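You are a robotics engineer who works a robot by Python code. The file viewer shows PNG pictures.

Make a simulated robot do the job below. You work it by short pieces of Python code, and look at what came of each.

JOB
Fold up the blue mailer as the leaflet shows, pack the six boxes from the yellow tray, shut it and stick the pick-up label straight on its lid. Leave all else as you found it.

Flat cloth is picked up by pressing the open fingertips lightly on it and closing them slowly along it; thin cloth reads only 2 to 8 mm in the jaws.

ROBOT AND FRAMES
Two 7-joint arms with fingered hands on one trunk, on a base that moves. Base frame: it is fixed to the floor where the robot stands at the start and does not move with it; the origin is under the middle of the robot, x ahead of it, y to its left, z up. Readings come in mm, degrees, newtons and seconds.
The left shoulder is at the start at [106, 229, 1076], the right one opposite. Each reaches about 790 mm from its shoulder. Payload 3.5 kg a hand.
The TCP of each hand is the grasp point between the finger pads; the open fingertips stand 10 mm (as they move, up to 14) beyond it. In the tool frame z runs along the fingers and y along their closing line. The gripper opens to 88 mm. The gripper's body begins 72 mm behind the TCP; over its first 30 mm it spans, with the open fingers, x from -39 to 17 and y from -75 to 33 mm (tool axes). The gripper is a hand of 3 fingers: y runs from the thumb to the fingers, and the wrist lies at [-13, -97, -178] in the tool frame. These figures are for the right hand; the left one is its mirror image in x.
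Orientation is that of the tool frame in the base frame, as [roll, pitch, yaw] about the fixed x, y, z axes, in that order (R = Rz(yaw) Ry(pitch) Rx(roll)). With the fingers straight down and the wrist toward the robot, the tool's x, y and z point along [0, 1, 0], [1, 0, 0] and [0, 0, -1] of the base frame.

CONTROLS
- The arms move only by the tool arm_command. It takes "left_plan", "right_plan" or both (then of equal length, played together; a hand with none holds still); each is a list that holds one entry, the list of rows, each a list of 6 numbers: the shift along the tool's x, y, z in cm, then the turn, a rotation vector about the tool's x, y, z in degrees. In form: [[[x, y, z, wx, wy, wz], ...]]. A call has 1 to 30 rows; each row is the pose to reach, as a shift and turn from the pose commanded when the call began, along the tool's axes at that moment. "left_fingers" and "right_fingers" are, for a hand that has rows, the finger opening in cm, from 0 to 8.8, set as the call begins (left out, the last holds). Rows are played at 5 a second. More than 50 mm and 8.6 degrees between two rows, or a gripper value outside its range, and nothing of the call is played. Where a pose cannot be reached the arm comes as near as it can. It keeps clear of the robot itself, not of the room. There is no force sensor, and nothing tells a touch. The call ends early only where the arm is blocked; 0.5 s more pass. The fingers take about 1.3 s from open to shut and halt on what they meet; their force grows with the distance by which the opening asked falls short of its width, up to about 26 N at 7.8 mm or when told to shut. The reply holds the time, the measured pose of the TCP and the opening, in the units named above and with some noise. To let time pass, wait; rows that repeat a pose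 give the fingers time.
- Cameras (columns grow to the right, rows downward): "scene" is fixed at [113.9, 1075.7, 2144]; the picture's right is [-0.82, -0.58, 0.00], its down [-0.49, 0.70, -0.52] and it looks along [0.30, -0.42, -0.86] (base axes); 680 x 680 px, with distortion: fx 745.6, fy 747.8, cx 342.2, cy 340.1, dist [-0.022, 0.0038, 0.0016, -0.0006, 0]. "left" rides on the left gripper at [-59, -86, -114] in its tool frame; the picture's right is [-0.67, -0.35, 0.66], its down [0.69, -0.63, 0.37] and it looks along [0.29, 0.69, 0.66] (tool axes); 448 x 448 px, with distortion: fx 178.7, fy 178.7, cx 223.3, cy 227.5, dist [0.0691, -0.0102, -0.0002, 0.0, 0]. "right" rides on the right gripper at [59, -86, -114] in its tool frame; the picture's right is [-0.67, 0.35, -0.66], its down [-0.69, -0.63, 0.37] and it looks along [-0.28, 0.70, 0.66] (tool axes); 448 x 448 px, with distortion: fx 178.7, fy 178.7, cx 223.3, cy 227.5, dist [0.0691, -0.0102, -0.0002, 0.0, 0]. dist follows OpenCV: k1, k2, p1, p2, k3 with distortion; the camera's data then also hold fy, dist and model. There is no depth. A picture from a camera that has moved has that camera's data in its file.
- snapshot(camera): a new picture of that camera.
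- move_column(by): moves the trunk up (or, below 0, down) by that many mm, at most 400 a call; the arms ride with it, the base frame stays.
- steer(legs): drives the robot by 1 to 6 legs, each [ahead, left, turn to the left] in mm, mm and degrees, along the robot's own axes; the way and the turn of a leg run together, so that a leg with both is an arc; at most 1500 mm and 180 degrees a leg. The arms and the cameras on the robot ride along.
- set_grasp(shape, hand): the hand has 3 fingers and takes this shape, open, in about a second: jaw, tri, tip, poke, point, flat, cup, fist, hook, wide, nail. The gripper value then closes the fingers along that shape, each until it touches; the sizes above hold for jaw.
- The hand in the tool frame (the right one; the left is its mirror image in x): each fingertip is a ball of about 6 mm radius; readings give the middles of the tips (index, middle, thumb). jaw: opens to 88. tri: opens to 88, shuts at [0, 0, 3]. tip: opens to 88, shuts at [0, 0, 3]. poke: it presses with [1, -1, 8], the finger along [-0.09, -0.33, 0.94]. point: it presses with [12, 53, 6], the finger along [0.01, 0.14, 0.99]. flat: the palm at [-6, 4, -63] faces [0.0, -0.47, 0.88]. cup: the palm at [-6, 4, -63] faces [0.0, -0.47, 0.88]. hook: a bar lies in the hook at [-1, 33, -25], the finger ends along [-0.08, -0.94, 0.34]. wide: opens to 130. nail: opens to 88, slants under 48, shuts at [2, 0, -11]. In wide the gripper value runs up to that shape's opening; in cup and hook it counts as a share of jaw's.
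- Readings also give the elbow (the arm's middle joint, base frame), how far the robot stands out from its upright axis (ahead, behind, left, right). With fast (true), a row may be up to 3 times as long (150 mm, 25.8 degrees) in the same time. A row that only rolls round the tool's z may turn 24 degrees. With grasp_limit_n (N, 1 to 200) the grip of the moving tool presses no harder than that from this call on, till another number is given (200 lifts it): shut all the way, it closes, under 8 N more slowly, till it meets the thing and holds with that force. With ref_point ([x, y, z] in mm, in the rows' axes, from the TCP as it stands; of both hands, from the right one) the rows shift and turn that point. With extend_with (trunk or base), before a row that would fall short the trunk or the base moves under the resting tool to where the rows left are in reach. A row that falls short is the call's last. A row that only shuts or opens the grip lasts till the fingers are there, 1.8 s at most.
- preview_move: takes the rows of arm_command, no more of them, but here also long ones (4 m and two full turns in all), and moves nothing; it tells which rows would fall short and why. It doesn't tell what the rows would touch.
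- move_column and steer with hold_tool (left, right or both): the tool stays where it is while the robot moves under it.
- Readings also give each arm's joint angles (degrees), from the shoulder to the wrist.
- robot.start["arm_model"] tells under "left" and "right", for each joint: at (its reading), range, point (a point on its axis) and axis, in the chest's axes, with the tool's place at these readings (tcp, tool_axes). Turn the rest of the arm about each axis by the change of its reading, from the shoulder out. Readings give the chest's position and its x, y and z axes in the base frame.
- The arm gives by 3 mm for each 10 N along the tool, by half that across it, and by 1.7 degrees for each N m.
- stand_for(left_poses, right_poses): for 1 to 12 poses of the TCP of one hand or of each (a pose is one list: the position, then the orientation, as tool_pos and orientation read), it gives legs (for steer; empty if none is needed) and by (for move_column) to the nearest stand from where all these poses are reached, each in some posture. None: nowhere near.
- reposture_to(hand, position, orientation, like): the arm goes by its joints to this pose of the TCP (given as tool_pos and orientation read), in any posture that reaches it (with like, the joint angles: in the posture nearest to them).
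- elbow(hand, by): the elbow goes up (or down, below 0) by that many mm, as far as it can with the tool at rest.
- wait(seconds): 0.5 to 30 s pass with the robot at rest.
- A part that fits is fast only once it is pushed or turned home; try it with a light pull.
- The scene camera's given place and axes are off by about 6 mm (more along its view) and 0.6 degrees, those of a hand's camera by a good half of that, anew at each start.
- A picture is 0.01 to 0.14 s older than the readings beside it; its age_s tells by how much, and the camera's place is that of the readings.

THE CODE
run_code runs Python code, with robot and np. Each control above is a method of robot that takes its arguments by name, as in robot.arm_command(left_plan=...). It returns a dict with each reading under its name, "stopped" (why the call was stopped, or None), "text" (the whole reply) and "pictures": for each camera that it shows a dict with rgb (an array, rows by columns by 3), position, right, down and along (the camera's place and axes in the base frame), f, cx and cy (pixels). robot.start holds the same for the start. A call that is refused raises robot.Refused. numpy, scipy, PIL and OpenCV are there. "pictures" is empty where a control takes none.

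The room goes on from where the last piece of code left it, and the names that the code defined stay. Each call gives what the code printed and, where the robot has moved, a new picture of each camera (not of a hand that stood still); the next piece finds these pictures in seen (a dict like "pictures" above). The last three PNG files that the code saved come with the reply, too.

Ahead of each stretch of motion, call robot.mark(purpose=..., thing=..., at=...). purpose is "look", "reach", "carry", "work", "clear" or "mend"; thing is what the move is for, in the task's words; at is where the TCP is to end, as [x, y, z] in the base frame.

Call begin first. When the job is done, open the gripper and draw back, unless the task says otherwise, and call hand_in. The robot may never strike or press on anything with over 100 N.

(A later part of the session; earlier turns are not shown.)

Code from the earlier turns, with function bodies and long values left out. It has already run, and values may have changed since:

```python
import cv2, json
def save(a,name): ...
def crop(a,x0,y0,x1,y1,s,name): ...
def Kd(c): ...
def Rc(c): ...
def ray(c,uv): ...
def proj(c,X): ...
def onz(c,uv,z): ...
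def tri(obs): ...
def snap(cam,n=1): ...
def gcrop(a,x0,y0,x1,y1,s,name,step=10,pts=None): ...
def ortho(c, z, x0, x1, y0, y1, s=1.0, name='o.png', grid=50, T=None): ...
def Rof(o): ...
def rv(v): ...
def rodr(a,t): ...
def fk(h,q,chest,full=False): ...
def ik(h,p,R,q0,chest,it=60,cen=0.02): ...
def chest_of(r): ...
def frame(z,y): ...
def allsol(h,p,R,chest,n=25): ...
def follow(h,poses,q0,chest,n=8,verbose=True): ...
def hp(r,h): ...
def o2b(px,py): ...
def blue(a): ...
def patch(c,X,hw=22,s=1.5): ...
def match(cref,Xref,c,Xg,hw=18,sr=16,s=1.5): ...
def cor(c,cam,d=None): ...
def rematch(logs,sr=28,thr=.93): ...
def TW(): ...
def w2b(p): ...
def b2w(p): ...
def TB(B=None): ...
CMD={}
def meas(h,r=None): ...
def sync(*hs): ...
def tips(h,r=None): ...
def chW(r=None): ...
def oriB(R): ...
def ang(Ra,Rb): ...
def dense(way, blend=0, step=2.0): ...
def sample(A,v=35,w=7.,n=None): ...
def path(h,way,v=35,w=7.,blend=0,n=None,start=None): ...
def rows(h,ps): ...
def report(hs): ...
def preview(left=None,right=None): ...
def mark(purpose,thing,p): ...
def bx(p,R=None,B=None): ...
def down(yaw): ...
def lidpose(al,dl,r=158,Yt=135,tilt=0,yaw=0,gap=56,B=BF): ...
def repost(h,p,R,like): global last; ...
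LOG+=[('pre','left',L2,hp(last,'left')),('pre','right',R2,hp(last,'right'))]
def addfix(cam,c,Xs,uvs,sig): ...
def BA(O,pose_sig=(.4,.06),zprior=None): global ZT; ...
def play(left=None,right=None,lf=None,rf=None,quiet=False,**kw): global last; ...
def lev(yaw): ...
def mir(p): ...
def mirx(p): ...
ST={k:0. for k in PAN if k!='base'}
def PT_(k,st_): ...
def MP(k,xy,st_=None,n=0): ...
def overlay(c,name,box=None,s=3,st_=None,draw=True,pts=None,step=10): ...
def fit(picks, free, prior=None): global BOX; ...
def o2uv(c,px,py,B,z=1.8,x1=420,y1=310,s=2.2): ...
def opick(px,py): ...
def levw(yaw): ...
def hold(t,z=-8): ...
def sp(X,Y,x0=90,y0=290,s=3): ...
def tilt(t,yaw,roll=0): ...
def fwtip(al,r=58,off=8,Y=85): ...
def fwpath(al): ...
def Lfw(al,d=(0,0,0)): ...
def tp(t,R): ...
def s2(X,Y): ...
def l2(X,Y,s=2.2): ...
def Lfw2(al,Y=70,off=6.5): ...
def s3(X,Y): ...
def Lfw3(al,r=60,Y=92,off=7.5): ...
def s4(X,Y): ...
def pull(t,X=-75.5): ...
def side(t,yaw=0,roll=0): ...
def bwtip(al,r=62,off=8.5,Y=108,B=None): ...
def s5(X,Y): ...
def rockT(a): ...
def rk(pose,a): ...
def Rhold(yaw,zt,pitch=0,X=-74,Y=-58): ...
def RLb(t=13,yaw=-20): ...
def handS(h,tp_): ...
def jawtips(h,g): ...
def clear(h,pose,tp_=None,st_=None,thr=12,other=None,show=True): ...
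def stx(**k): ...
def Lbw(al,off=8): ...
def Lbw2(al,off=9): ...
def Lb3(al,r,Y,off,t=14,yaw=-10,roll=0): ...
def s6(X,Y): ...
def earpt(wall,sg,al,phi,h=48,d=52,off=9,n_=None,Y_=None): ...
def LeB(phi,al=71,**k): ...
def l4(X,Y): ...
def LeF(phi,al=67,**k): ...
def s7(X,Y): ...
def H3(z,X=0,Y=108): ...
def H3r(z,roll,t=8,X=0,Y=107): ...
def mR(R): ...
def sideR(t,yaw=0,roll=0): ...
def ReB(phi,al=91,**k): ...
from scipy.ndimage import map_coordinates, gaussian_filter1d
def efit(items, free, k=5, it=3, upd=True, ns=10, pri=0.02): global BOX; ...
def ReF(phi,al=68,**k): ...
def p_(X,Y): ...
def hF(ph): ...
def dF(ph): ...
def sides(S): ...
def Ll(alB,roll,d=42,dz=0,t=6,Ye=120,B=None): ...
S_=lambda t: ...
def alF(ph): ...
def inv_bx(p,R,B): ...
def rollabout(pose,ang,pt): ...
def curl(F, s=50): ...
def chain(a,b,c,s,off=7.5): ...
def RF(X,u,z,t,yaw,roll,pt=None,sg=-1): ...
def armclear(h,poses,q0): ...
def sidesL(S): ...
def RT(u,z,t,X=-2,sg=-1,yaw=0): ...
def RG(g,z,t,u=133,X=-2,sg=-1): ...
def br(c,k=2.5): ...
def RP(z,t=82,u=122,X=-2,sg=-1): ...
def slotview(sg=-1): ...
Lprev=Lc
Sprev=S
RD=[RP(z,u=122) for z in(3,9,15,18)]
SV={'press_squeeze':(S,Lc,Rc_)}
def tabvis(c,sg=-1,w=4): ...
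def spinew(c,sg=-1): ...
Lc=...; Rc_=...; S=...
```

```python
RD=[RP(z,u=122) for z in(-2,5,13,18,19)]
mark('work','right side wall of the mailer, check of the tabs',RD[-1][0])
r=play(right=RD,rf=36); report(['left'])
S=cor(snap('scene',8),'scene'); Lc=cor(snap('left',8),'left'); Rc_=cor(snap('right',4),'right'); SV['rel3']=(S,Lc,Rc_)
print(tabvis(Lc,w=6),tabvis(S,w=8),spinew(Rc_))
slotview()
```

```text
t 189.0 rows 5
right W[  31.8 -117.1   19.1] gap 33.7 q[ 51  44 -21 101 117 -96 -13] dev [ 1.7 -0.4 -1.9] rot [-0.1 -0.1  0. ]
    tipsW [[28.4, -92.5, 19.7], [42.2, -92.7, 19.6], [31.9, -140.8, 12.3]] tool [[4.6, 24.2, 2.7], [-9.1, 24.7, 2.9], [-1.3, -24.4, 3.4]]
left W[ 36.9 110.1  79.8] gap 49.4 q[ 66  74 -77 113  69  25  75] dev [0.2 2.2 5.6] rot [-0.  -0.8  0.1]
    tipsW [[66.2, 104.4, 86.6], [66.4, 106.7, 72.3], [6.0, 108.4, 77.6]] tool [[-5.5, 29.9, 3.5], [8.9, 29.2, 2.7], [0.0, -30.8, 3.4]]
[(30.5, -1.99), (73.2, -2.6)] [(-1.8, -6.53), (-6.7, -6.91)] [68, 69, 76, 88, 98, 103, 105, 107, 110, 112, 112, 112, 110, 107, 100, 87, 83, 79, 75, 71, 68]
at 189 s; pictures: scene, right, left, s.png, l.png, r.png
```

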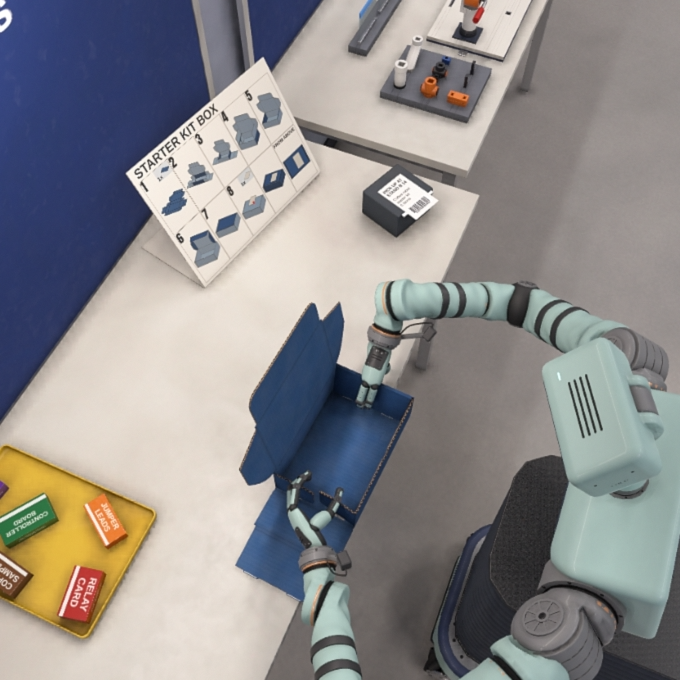

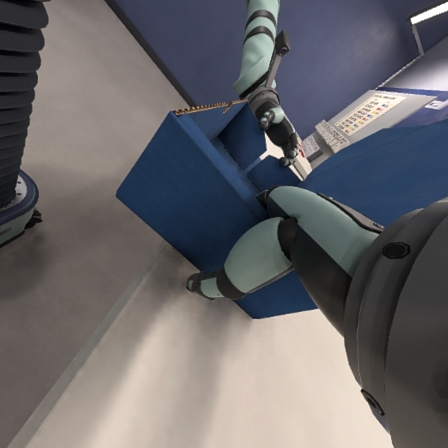

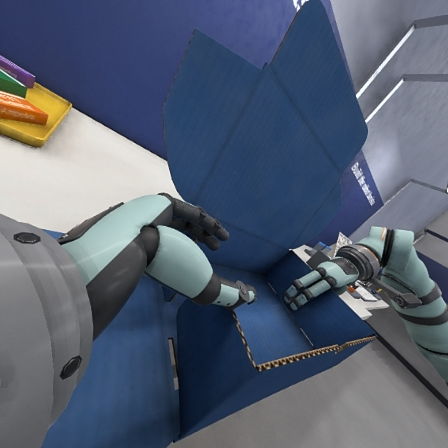

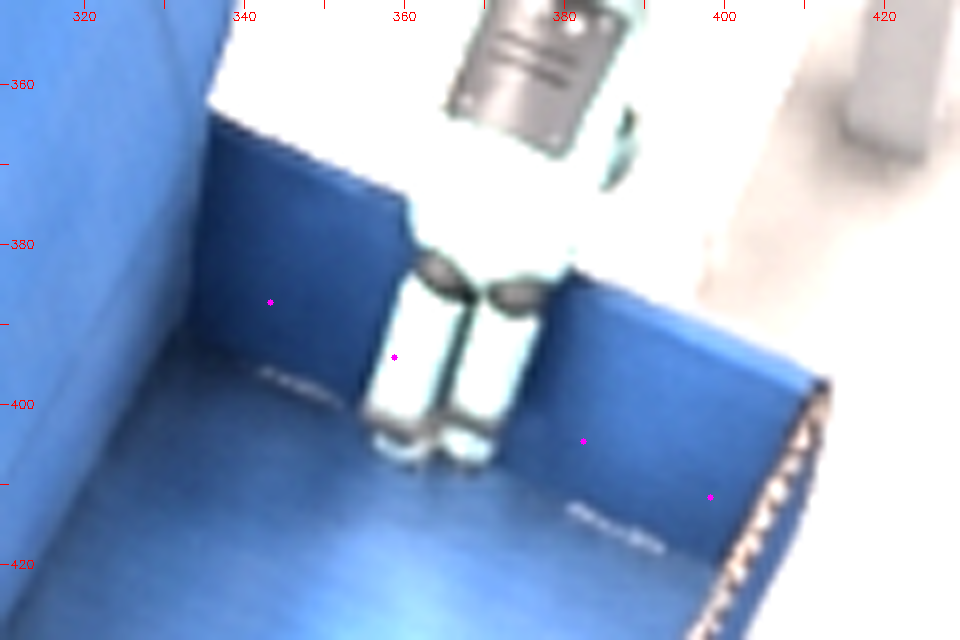

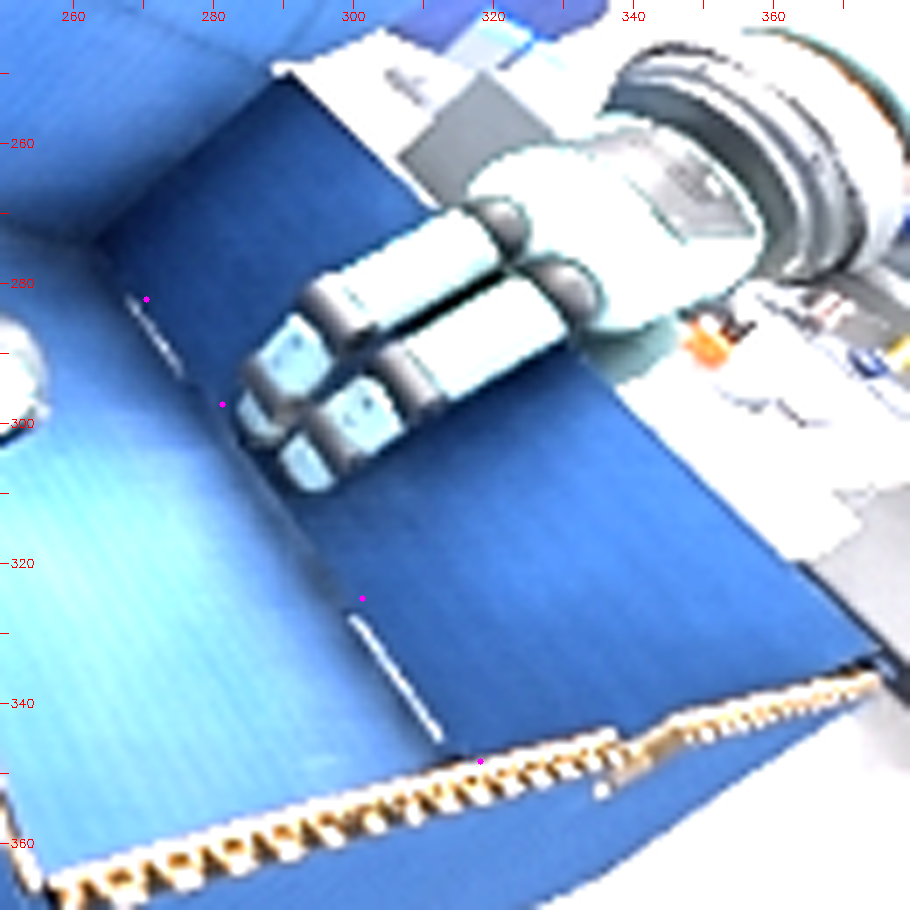

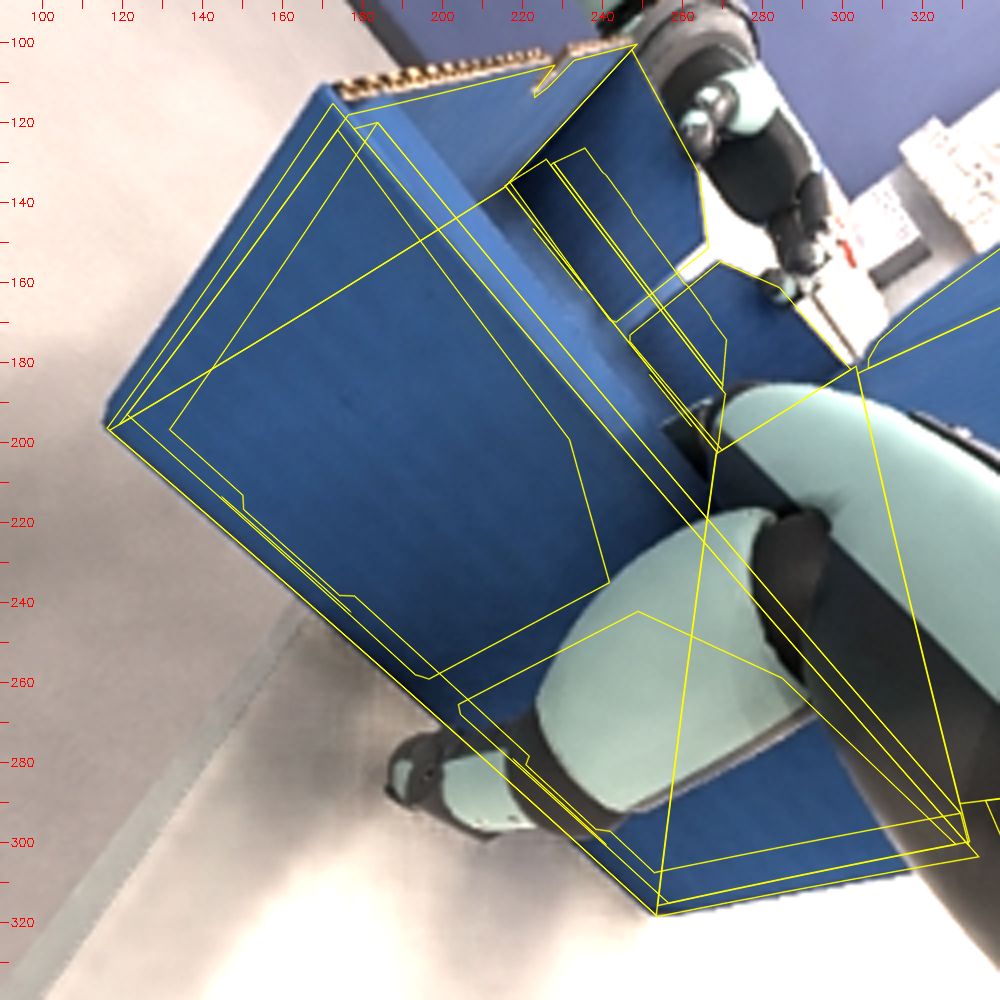

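```python
def prof(c,X0,X1,sg=-1,z=2.3,ch=0,u0=92,u1=128):
    us=np.arange(u0,u1+.1,1.); o=[]
    for u in us:
        P=np.array([bx([X,sg*u,z]) for X in np.linspace(X0,X1,30)]); uv=proj(c,w2b(P)); o.append(map_coordinates(c['rgb'][...,ch].astype(float),[uv[:,1],uv[:,0]],order=1).mean())
    return us,np.array(o)
np.set_printoptions(linewidth=220)
print('u     ',prof(S,-54,-32)[0].astype(int))
for k,(s_,l_,r_) in SV.items():
    print('%-6s'%k[:6],prof(s_,-54,-32)[1].round().astype(int))
print('24N   ',prof(Sprev,-54,-32)[1].round().astype(int))
for k,(s_,l_,r_) in SV.items():
    print('%-6s'%k[:6],prof(s_,-24,-16,ch=2)[1].round().astype(int))
print(type(LOG[0]),[ (x[0] if isinstance(x,tuple) else type(x)) for x in LOG][:40])
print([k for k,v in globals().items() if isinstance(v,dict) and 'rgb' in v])
overlay(br(Lc,2),'l.png',(150,300,230,448),6,draw=False,pts=MP('base',[(-26,119.3),(-60.5,119.3),(-26,125),(-60.5,125)],n=1.3))
```

```text
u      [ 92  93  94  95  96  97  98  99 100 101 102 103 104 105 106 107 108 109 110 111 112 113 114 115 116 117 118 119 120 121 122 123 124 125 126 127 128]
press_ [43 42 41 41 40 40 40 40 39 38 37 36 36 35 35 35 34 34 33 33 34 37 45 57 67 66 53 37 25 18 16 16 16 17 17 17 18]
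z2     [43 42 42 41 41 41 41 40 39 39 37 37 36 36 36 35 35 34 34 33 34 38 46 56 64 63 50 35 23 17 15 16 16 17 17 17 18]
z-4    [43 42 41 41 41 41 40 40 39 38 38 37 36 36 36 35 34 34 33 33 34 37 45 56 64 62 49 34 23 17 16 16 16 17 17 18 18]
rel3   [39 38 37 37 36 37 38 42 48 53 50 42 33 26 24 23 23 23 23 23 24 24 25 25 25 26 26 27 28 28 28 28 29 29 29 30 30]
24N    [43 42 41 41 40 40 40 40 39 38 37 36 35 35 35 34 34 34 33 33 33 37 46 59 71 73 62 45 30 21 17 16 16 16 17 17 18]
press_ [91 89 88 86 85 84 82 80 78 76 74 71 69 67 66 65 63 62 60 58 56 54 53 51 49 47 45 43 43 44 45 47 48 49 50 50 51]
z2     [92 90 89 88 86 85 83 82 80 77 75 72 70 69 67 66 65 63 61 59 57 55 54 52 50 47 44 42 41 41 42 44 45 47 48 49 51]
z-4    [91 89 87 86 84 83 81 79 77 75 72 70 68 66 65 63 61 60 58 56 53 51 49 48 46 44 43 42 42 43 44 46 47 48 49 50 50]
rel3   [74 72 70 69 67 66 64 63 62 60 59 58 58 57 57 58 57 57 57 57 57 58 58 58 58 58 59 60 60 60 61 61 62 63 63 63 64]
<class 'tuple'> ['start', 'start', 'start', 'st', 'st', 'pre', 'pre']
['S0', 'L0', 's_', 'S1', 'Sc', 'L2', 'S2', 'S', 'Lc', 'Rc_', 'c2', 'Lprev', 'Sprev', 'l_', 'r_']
at 189 s; pictures: l.png
```

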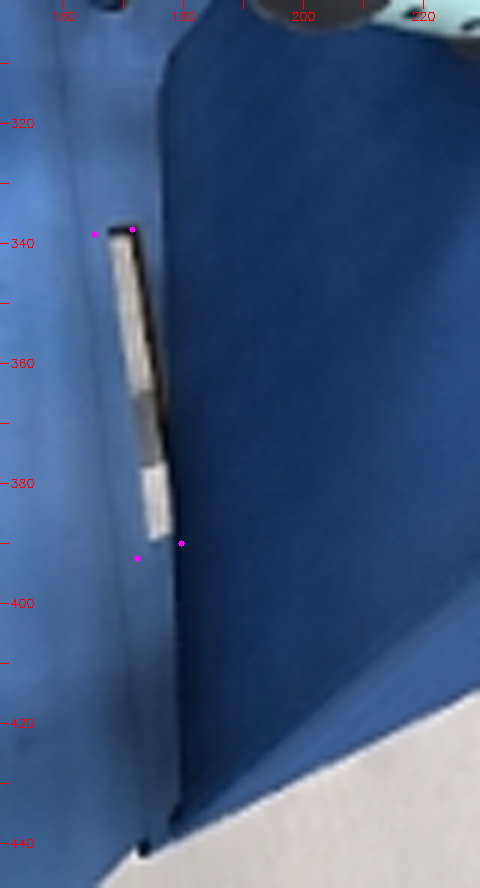

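```python
ST['y']=6.9; BOX=[38.5,6.9,-3.0]
p,R=CMD['right']; cp=np.array([0,16,-60.]); c=p+R@cp
def pitch_about(pose,a,cp,dz=0):
    p,R=pose; c=p+R@cp; R2=R@rv([a,0,0]); return c-R2@cp+[0,0,dz],R2
for a in(5.5,-5.5): q=pitch_about((p,R),a,cp); print(a,(q[0]+q[1]@[0,24.4,2.8]).round(1),q[1][:,2].round(2))
a=5.5 if (pitch_about((p,R),5.5,cp)[0][1]<p[1]) else -5.5
RD=[pitch_about((p,R),a*f,cp,dz) for f,dz in((.5,0),(1,-1),(1,-5),(1,-9),(1,-12),(1,-12))]
mark('mend','right side wall of the mailer',RD[-1][0])
r=play(right=RD)
S=cor(snap('scene',6),'scene'); Lc=cor(snap('left',6),'left'); Rc_=cor(snap('right',4),'right'); SV['pre4']=(S,Lc,Rc_)
print(prof(S,-54,-32)[0].astype(int)); print(prof(S,-54,-32)[1].round().astype(int)); print(spinew(Rc_))
overlay(br(S),'s.png',(310,350,430,430),8,draw=False)
```

```text
5.5 [ 31.1 -98.1  20.2] [ 0.    0.04 -1.  ]
-5.5 [ 31.7 -86.4  23.5] [ 0.01  0.23 -0.97]
t 190.8 rows 6
right W[  31.7 -120.8   13.3] gap 33.6 q[ 54  45 -25 101 115 -98 -10] dev [2.  1.8 3.3] rot [-0.2 -0.4  0. ]
    tipsW [[27.6, -96.9, 9.8], [41.6, -97.8, 10.5], [31.2, -145.4, 9.5]] tool [[5.4, 23.5, 4.4], [-8.6, 23.3, 3.7], [-0.7, -24.8, 2.8]]
[ 92  93  94  95  96  97  98  99 100 101 102 103 104 105 106 107 108 109 110 111 112 113 114 115 116 117 118 119 120 121 122 123 124 125 126 127 128]
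[41 41 40 39 38 38 37 37 37 36 36 35 35 35 37 39 42 42 37 30 24 21 20 20 20 20 21 21 22 22 23 23 23 24 24 24 25]
[82, 94, 106, 111, 114, 116, 118, 120, 121, 122, 121, 119, 117, 114, 109, 107, 107, 106, 105, 103, 100]
at 191 s; pictures: scene, right, left, s.png
```

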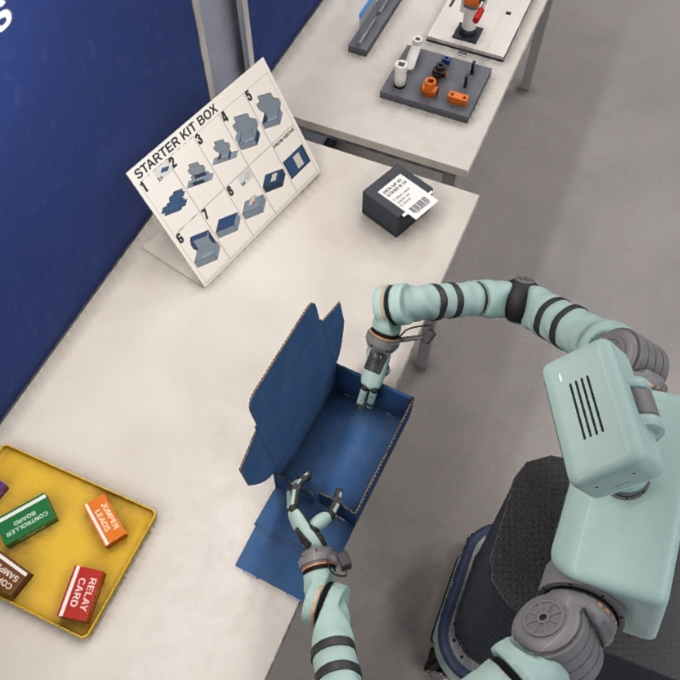

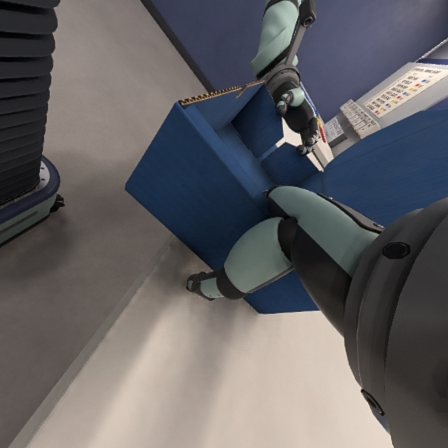

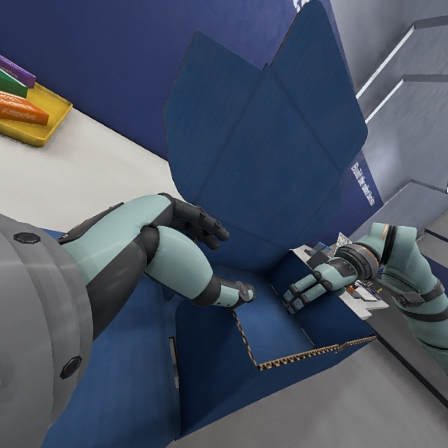

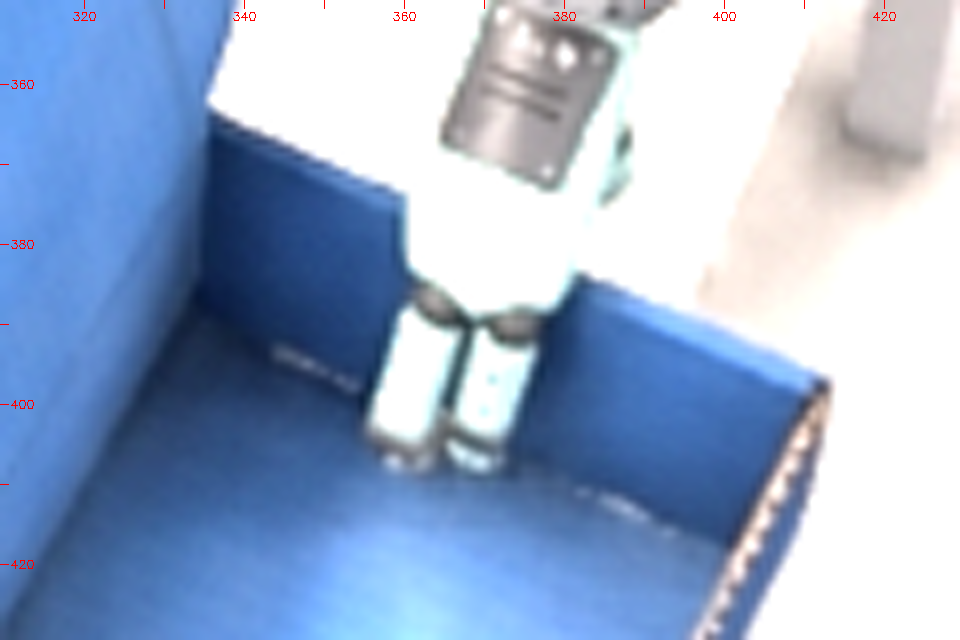

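```python
def RQ(z,u=129.4,t=84.5,sg=-1,X=-2): return RF(X,u,z,t,0,0,np.zeros(3),sg)
RD=[RQ(17,129,86),RQ(20),RQ(16),RQ(12),RQ(9),RQ(9)]
print(RD[-1][0])
mark('mend','right side wall of the mailer',RD[-1][0])
r=play(right=RD)
S=cor(snap('scene',6),'scene'); Lc=cor(snap('left',6),'left'); Rc_=cor(snap('right',4),'right'); SV['pre5']=(S,Lc,Rc_)
print(prof(S,-54,-32)[0].astype(int)); print(prof(S,-54,-32)[1].round().astype(int)); print(spinew(Rc_))
overlay(br(S),'s.png',(310,350,430,430),8,draw=False)
```

```text
[  29.73 -122.22    9.  ]
t 192.5 rows 6
right W[  30.1 -122.7   14.6] gap 35.1 q[ 51  44 -22 100 116 -98 -12] dev [ 0.4 -0.5  5.6] rot [ 0.4 -0.  -0.1]
    tipsW [[26.5, -98.4, 13.9], [41.2, -99.3, 13.2], [29.5, -147.1, 9.2]] tool [[4.9, 23.9, 3.1], [-9.8, 23.7, 3.8], [-0.7, -24.8, 2.8]]
[ 92  93  94  95  96  97  98  99 100 101 102 103 104 105 106 107 108 109 110 111 112 113 114 115 116 117 118 119 120 121 122 123 124 125 126 127 128]
[42 42 41 40 39 38 38 38 38 37 36 36 35 35 36 37 40 42 40 34 27 22 20 19 19 20 20 20 21 21 22 22 22 23 23 23 24]
[65, 64, 65, 71, 82, 96, 103, 106, 108, 110, 112, 112, 109, 104, 92, 84, 81, 77, 73, 70, 67]
at 192 s; pictures: scene, right, left, s.png
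```

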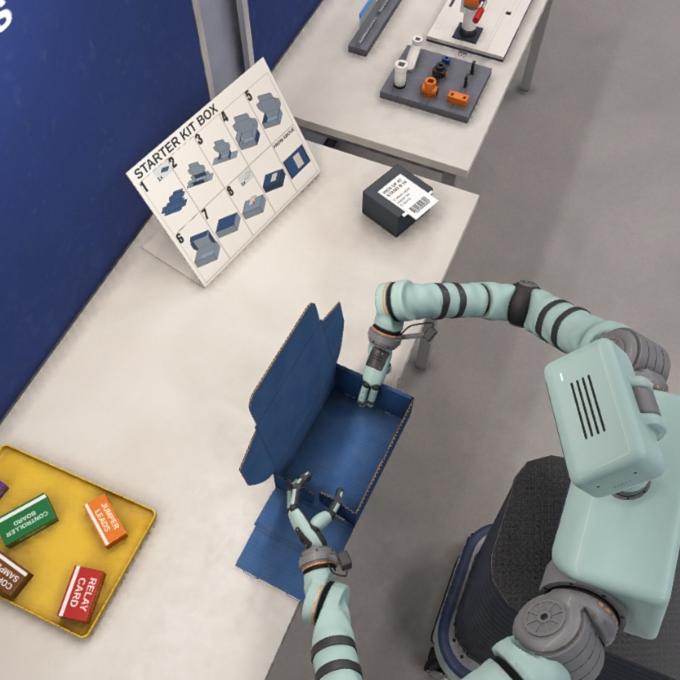

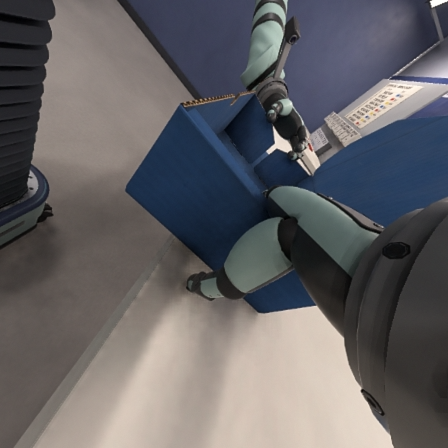

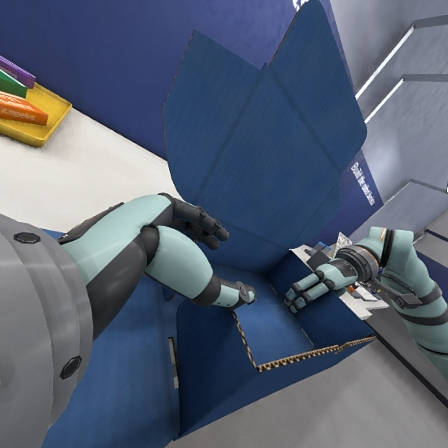

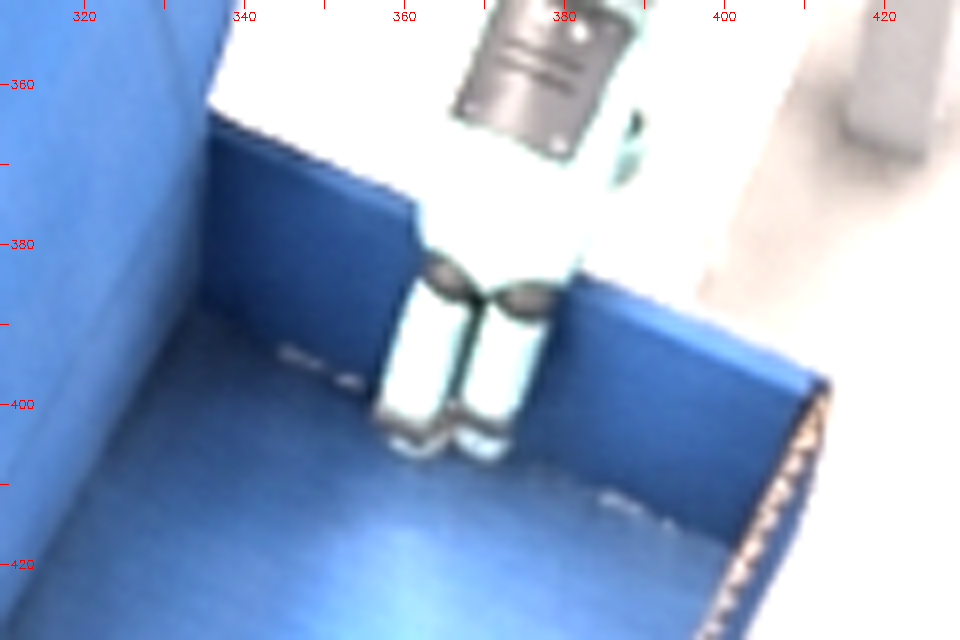

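```python
RD=[RQ(8),RQ(7)]+[RQ(7,128.5)]*6
mark('mend','right side wall of the mailer',RD[-1][0])
r=play(right=RD,rf=8,grasp_limit_n=200)
S=cor(snap('scene',6),'scene'); Lc=cor(snap('left',6),'left'); Rc_=cor(snap('right',4),'right'); SV['sl5']=(S,Lc,Rc_)
print(prof(S,-54,-32)[0].astype(int)); print(prof(S,-54,-32)[1].round().astype(int));print(prof(S,-24,-16,ch=2)[1].round().astype(int)); print(spinew(Rc_),tabvis(Lc))
slotview()
```

```text
t 194.1 rows 8
right W[  30.5 -121.6   15.8] gap 15.3 q[ 51  44 -22 100 116 -97 -13] dev [ 0.8 -0.3  8.8] rot [ 0.7 -0.2 -0.1]
    tipsW [[28.3, -109.8, 15.2], [41.7, -109.1, 15.0], [29.8, -124.5, 15.7]] tool [[2.9, 11.6, 1.8], [-10.5, 13.0, 2.2], [0.6, -2.9, -0.3]]
[ 92  93  94  95  96  97  98  99 100 101 102 103 104 105 106 107 108 109 110 111 112 113 114 115 116 117 118 119 120 121 122 123 124 125 126 127 128]
[43 43 42 41 41 40 40 40 40 39 39 38 37 36 36 36 36 35 35 34 34 34 35 41 51 62 67 60 45 30 20 16 15 16 16 17 17]
[93 92 90 89 87 85 84 82 80 78 76 74 72 70 68 66 65 64 62 60 59 57 55 54 52 50 48 45 43 42 41 42 43 45 46 48 49]
[69, 68, 68, 72, 81, 95, 106, 109, 112, 114, 117, 118, 117, 114, 106, 91, 81, 77, 74, 71, 65] [(29.6, 1.14), (24.8, 1.18)]
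at 194 s; pictures: scene, right, left, s.png, l.png, r.png
```

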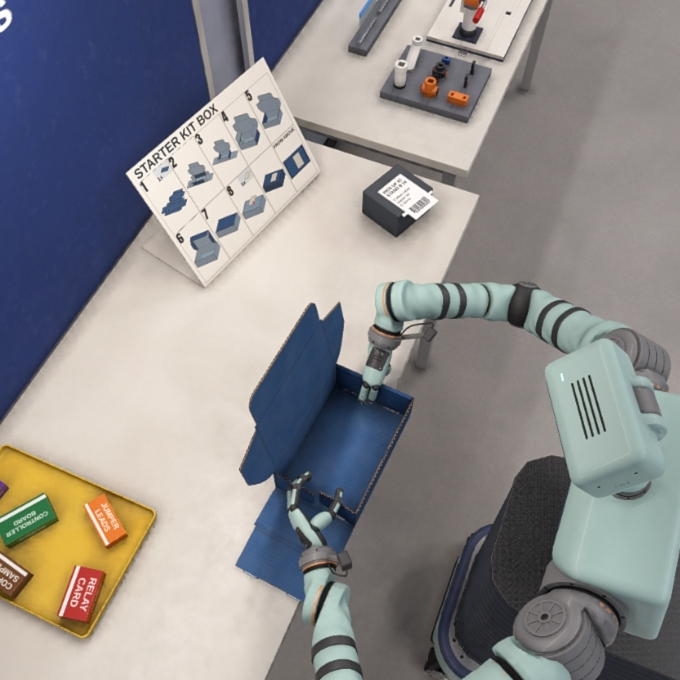

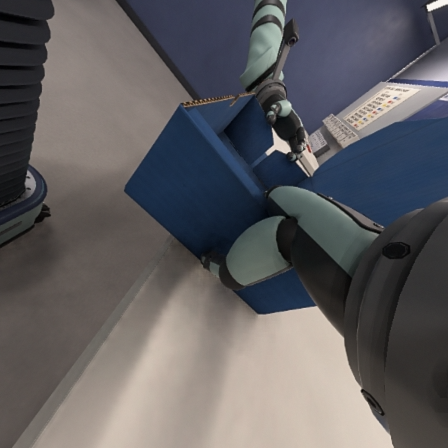

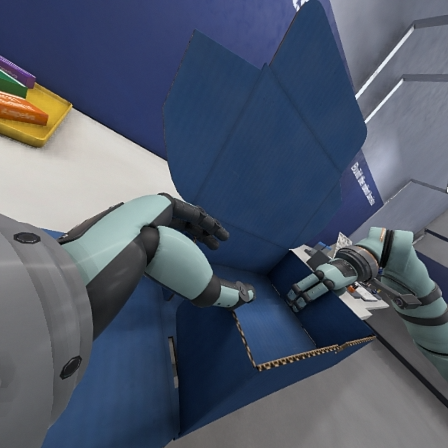

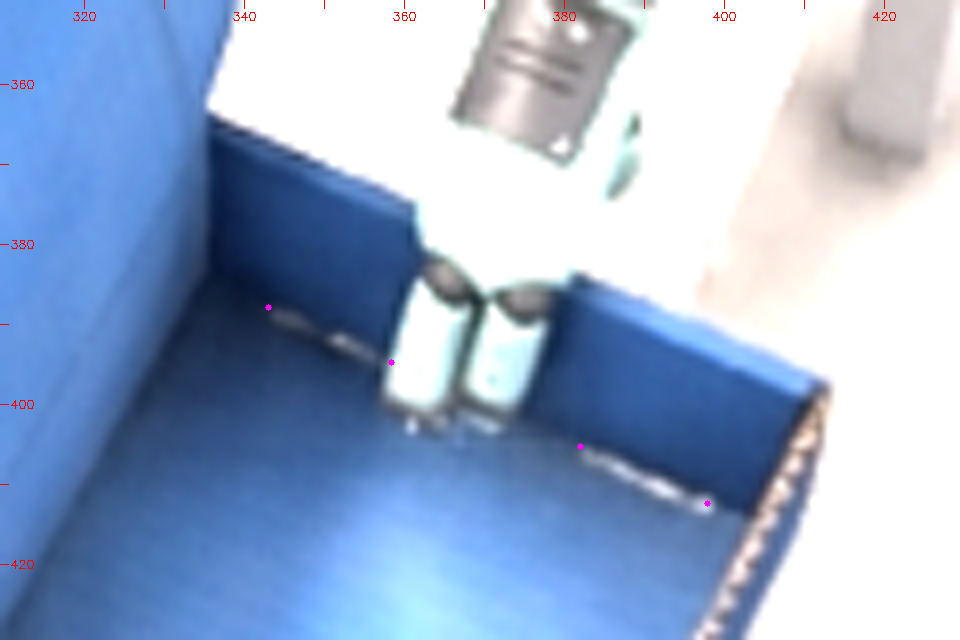

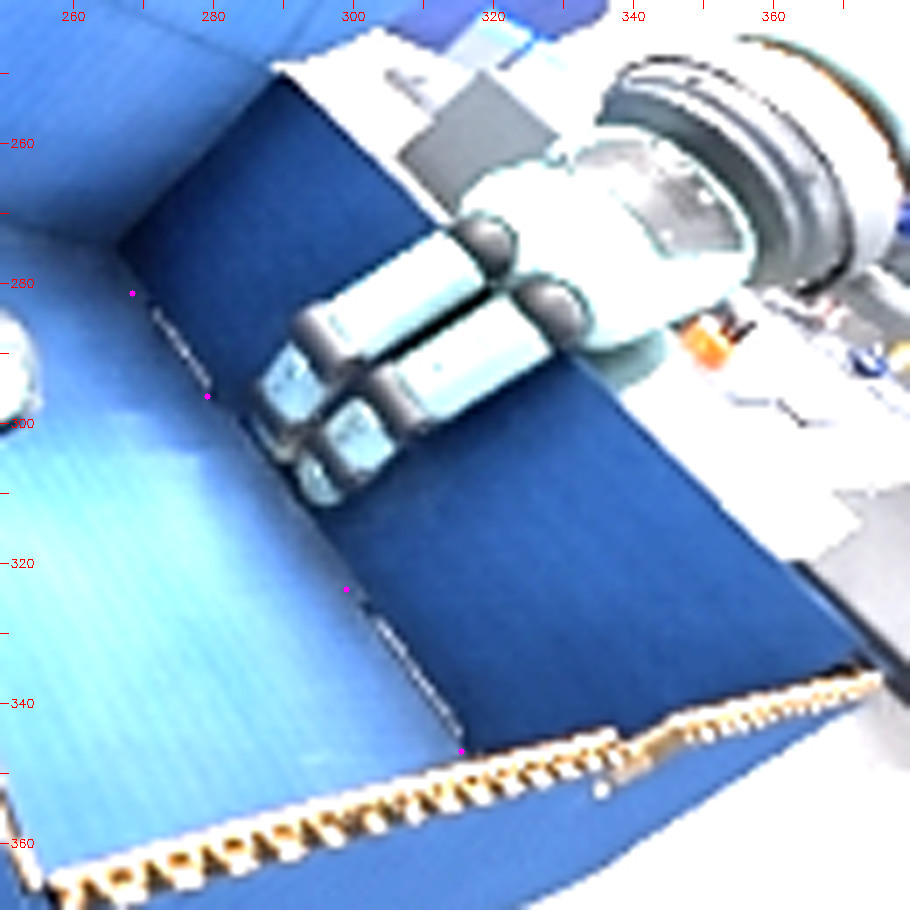

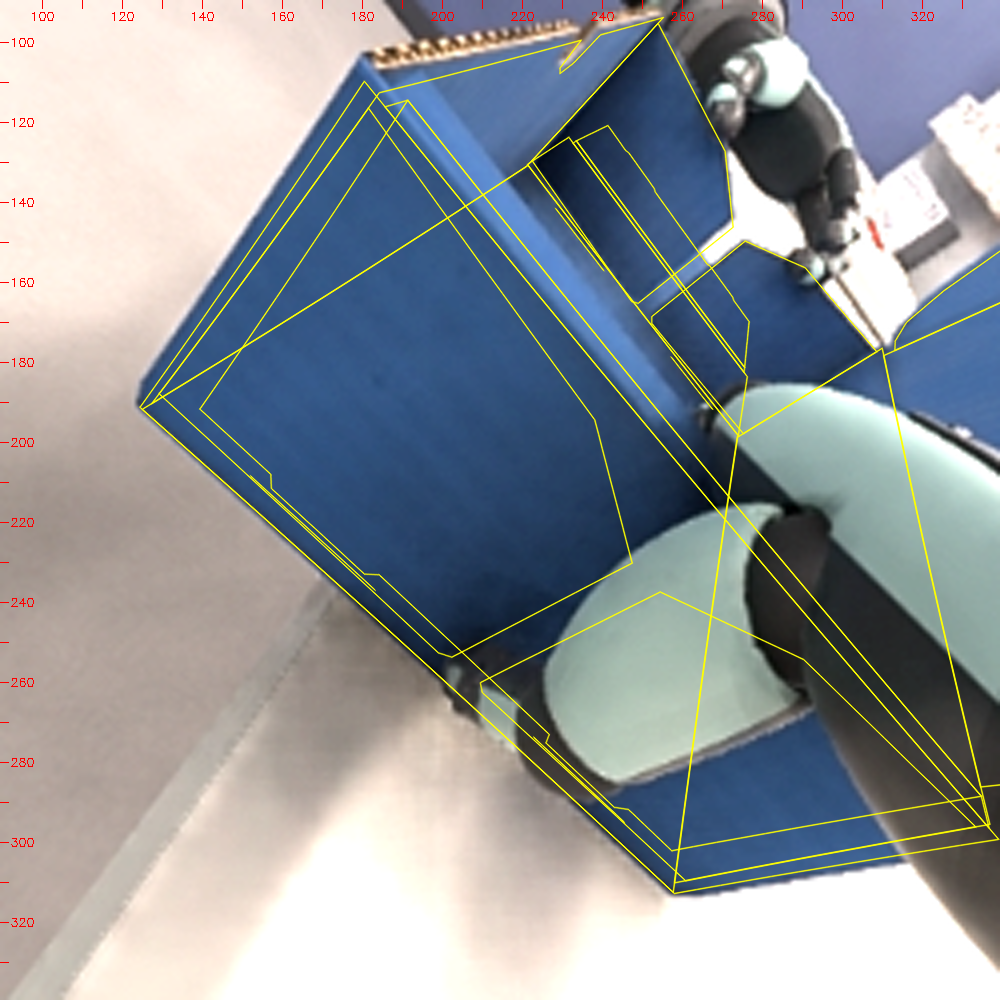

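```python
def edgepos(c,a,b,w=5,ch=0,n=25):
    uv=np.linspace(a,b,n); t=np.array(b,float)-a; t/=np.linalg.norm(t); nn=np.array([t[1],-t[0]]); ds=np.arange(-w,w+.01,.1)
    im=(c['rgb'][...,ch].astype(float)/255)
    pf=map_coordinates(im,[uv[:,1,None]+nn[1]*ds,uv[:,0,None]+nn[0]*ds],order=1).mean(0); lo,hi=pf[:5].mean(),pf[-5:].mean()
    return round(float(w-((pf-lo)/(hi-lo)).clip(0,1).sum()*.1),2)
q=lambda X,Y:sp(X,Y,250,240,7)
for k,(s_,l_,r_) in SV.items():
    print('%-14s'%k,'top back',edgepos(l_,q(305,88),q(385,172),3),'top front',edgepos(l_,q(660,432),q(775,555),3),'ref disp',edgepos(l_,q(410,145),q(470,80),2.5),'ref2',edgepos(l_,q(490,78),q(545,125),2.5),'frontwall',edgepos(l_,q(700,705),q(820,672),3),tabvis(l_))
ims=[cv2.resize(br(SV[k][1],3)['rgb'][315:355,290:330],None,fx=8,fy=8,interpolation=cv2.INTER_CUBIC) for k in('rel3','pre4','pre5','sl5','z-4','press_squeeze')]
save(np.vstack([np.hstack(ims[:3]),np.hstack(ims[3:])]),'t.png')
ims=[cv2.resize(br(SV[k][2],1.8)['rgb'][90:150,160:220],None,fx=5.5,fy=5.5,interpolation=cv2.INTER_CUBIC) for k in('rel3','pre4','pre5','sl5','z-4','press_squeeze')]
save(np.vstack([np.hstack(ims[:3]),np.hstack(ims[3:])]),'t2.png')
```

```text
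press_squeeze  top back 0.36 top front -0.19 ref disp 0.54 ref2 0.69 frontwall -0.02 [(25.9, 0.31), (20.9, 0.4)]
z2             top back 0.25 top front -0.32 ref disp 0.74 ref2 0.56 frontwall 0.37 [(28.8, 0.26), (31.6, 0.38)]
z-4            top back 0.21 top front -0.42 ref disp 0.75 ref2 0.53 frontwall 0.58 [(27.2, -0.04), (28.1, -0.13)]
rel3           top back 0.83 top front 0.37 ref disp 0.46 ref2 0.53 frontwall -0.68 [(31.5, -1.65), (73.1, -2.19)]
pre4           top back 0.56 top front 0.05 ref disp 0.43 ref2 0.5 frontwall -0.54 [(33.3, -1.93), (43.5, -2.47)]
pre5           top back 0.2 top front -0.48 ref disp 0.7 ref2 0.55 frontwall -1.04 [(29.1, -0.59), (45.3, -0.86)]
sl5            top back 0.28 top front -0.36 ref disp 0.59 ref2 0.54 frontwall -0.7 [(29.6, 1.14), (24.8, 1.18)]
at 194 s; pictures: t.png, t2.png
```

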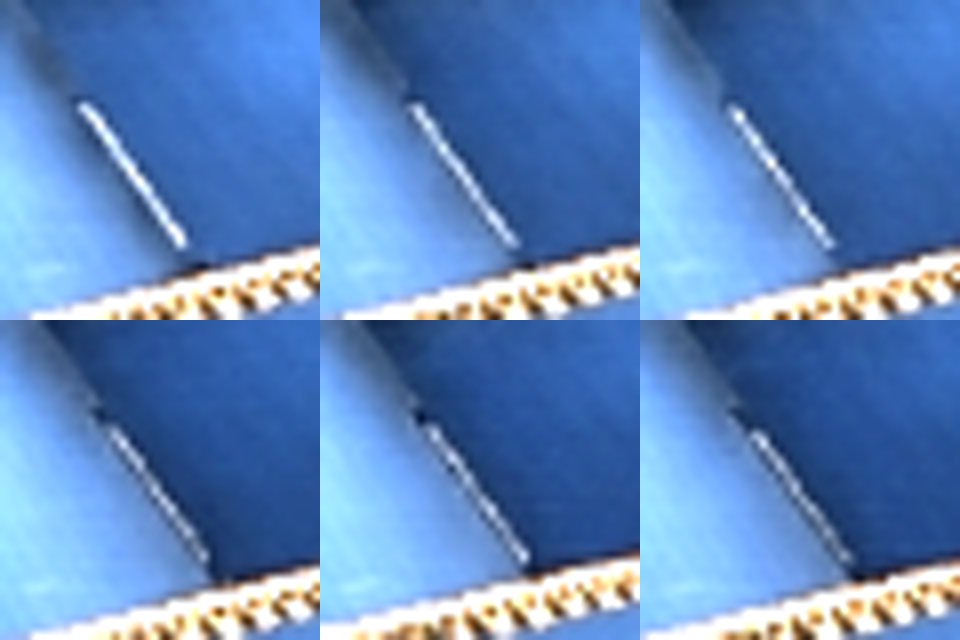

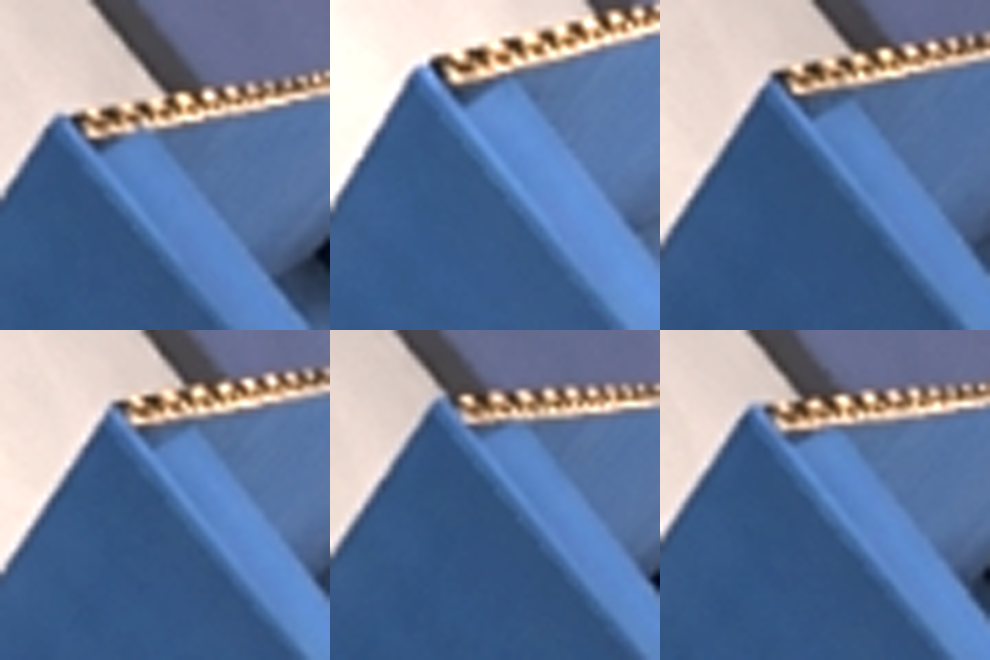

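```python
RD=[RQ(9,128.5,85),RQ(15,127.5,87),RQ(20,127,89),RQ(21,127,90)]
mark('mend','right side wall of the mailer',RD[-1][0])
r=play(right=RD,rf=29)
def look(k):
    global S,Lc,Rc_
    S=cor(snap('scene',6),'scene'); Lc=cor(snap('left',6),'left'); Rc_=cor(snap('right',3),'right'); SV[k]=(S,Lc,Rc_)
    print(prof(S,-54,-32,u0=102)[0].astype(int)); print(' ',prof(S,-54,-32,u0=102)[1].round().astype(int));print(' ',prof(S,32,50,u0=102)[1].round().astype(int));print(' ',prof(S,-24,-16,ch=2,u0=102)[1].round().astype(int))
look('rel6'); overlay(br(S),'s.png',(310,350,430,430),8,draw=False)
```

```text
t 195.4 rows 4
right W[  32.5 -120.3   20.4] gap 31.2 q[  56   46  -26  101  115 -100   -7] dev [ 2.6 -0.5 -0.6] rot [ 0.1 -0.4 -0.1]
    tipsW [[28.7, -95.5, 17.4], [43.1, -96.4, 17.1], [31.4, -139.2, 17.7]] tool [[5.1, 24.6, 3.0], [-9.3, 24.4, 3.4], [0.1, -18.9, 2.6]]
[102 103 104 105 106 107 108 109 110 111 112 113 114 115 116 117 118 119 120 121 122 123 124 125 126 127 128]
  [36 35 36 39 44 47 43 34 27 22 20 20 20 20 21 21 22 22 22 23 23 24 24 24 25 25 26]
  [14 13 14 17 22 29 31 26 19 15 13 12 12 12 12 13 13 13 13 13 13 14 14 14 15 15 15]
  [64 63 61 59 57 55 53 51 50 49 49 50 51 52 52 53 54 54 55 55 56 56 56 56 56 56 56]
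at 195 s; pictures: scene, right, s.png
```

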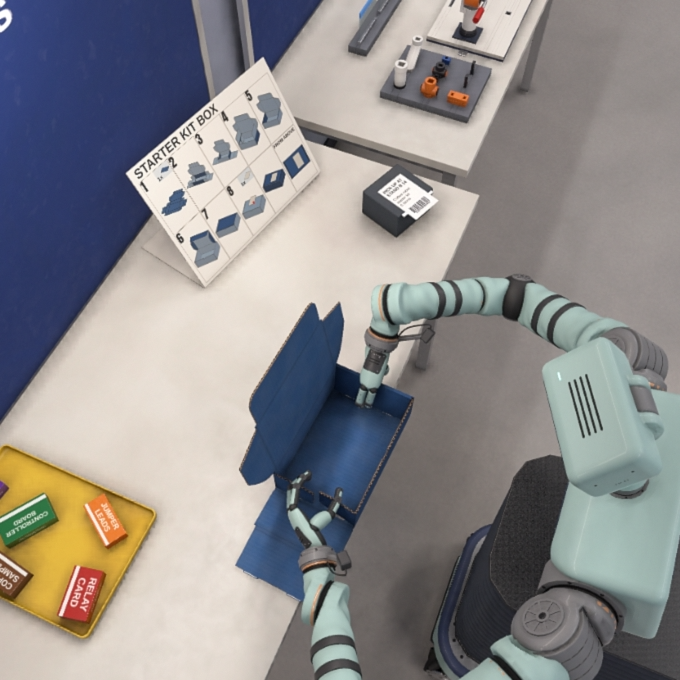

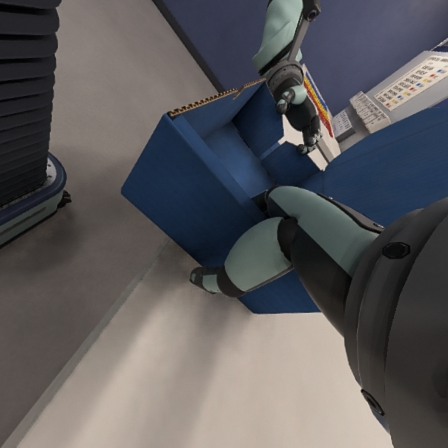

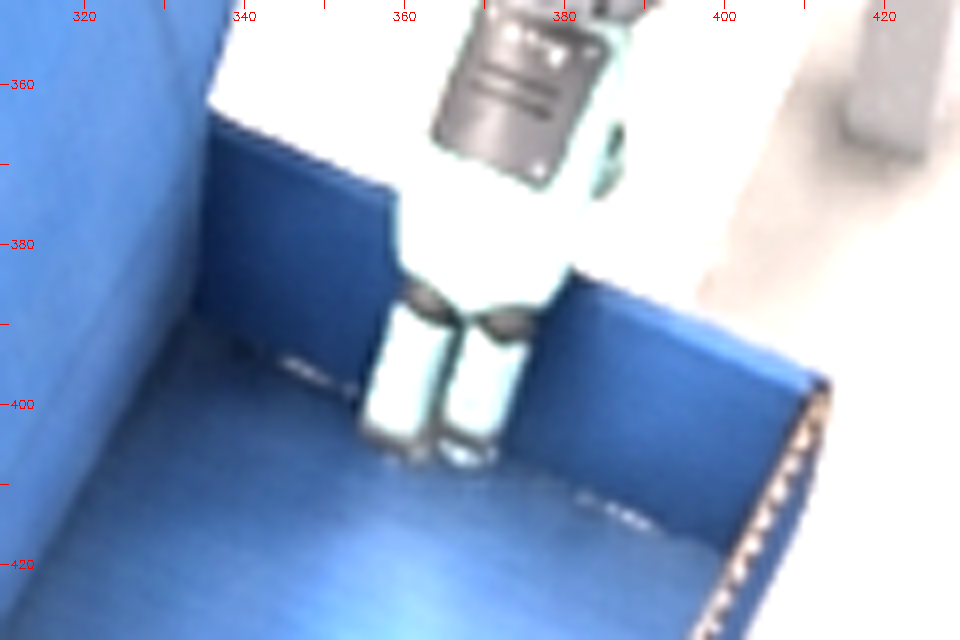

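```python
RD=[RQ(20,129,90.5),RQ(17,131,91),RQ(12,131.5,91),RQ(8,131.5,91),RQ(6,131.5,91)]
mark('mend','right side wall of the mailer',RD[-1][0])
r=play(right=RD)
look('e2a'); overlay(br(S),'s.png',(310,350,430,430),8,draw=False); print(tabvis(Lc))
```

```text
t 196.9 rows 5
right W[  31.2 -123.3   13.2] gap 29.3 q[  55   45  -26  100  114 -100   -8] dev [1.6 1.  7.2] rot [ 0.2 -0.3 -0.3]
    tipsW [[27.7, -104.1, 9.5], [40.8, -103.5, 9.6], [29.8, -144.2, 10.5]] tool [[4.6, 19.0, 3.4], [-8.4, 20.4, 3.3], [0.2, -20.9, 2.9]]
[102 103 104 105 106 107 108 109 110 111 112 113 114 115 116 117 118 119 120 121 122 123 124 125 126 127 128]
  [37 36 35 35 34 34 34 34 33 33 34 36 37 37 32 26 20 18 17 17 18 18 19 19 19 20 20]
  [15 13 12 12 11 11 11 10  9  9 10 12 17 21 22 20 16 14 13 13 13 13 13 13 13 14 14]
  [69 66 64 61 59 57 54 52 50 47 44 42 41 42 43 44 45 46 47 47 48 49 49 50 50 51 51]
[(30.1, -0.49), (40.2, -0.73)]
at 197 s; pictures: scene, right, s.png
```

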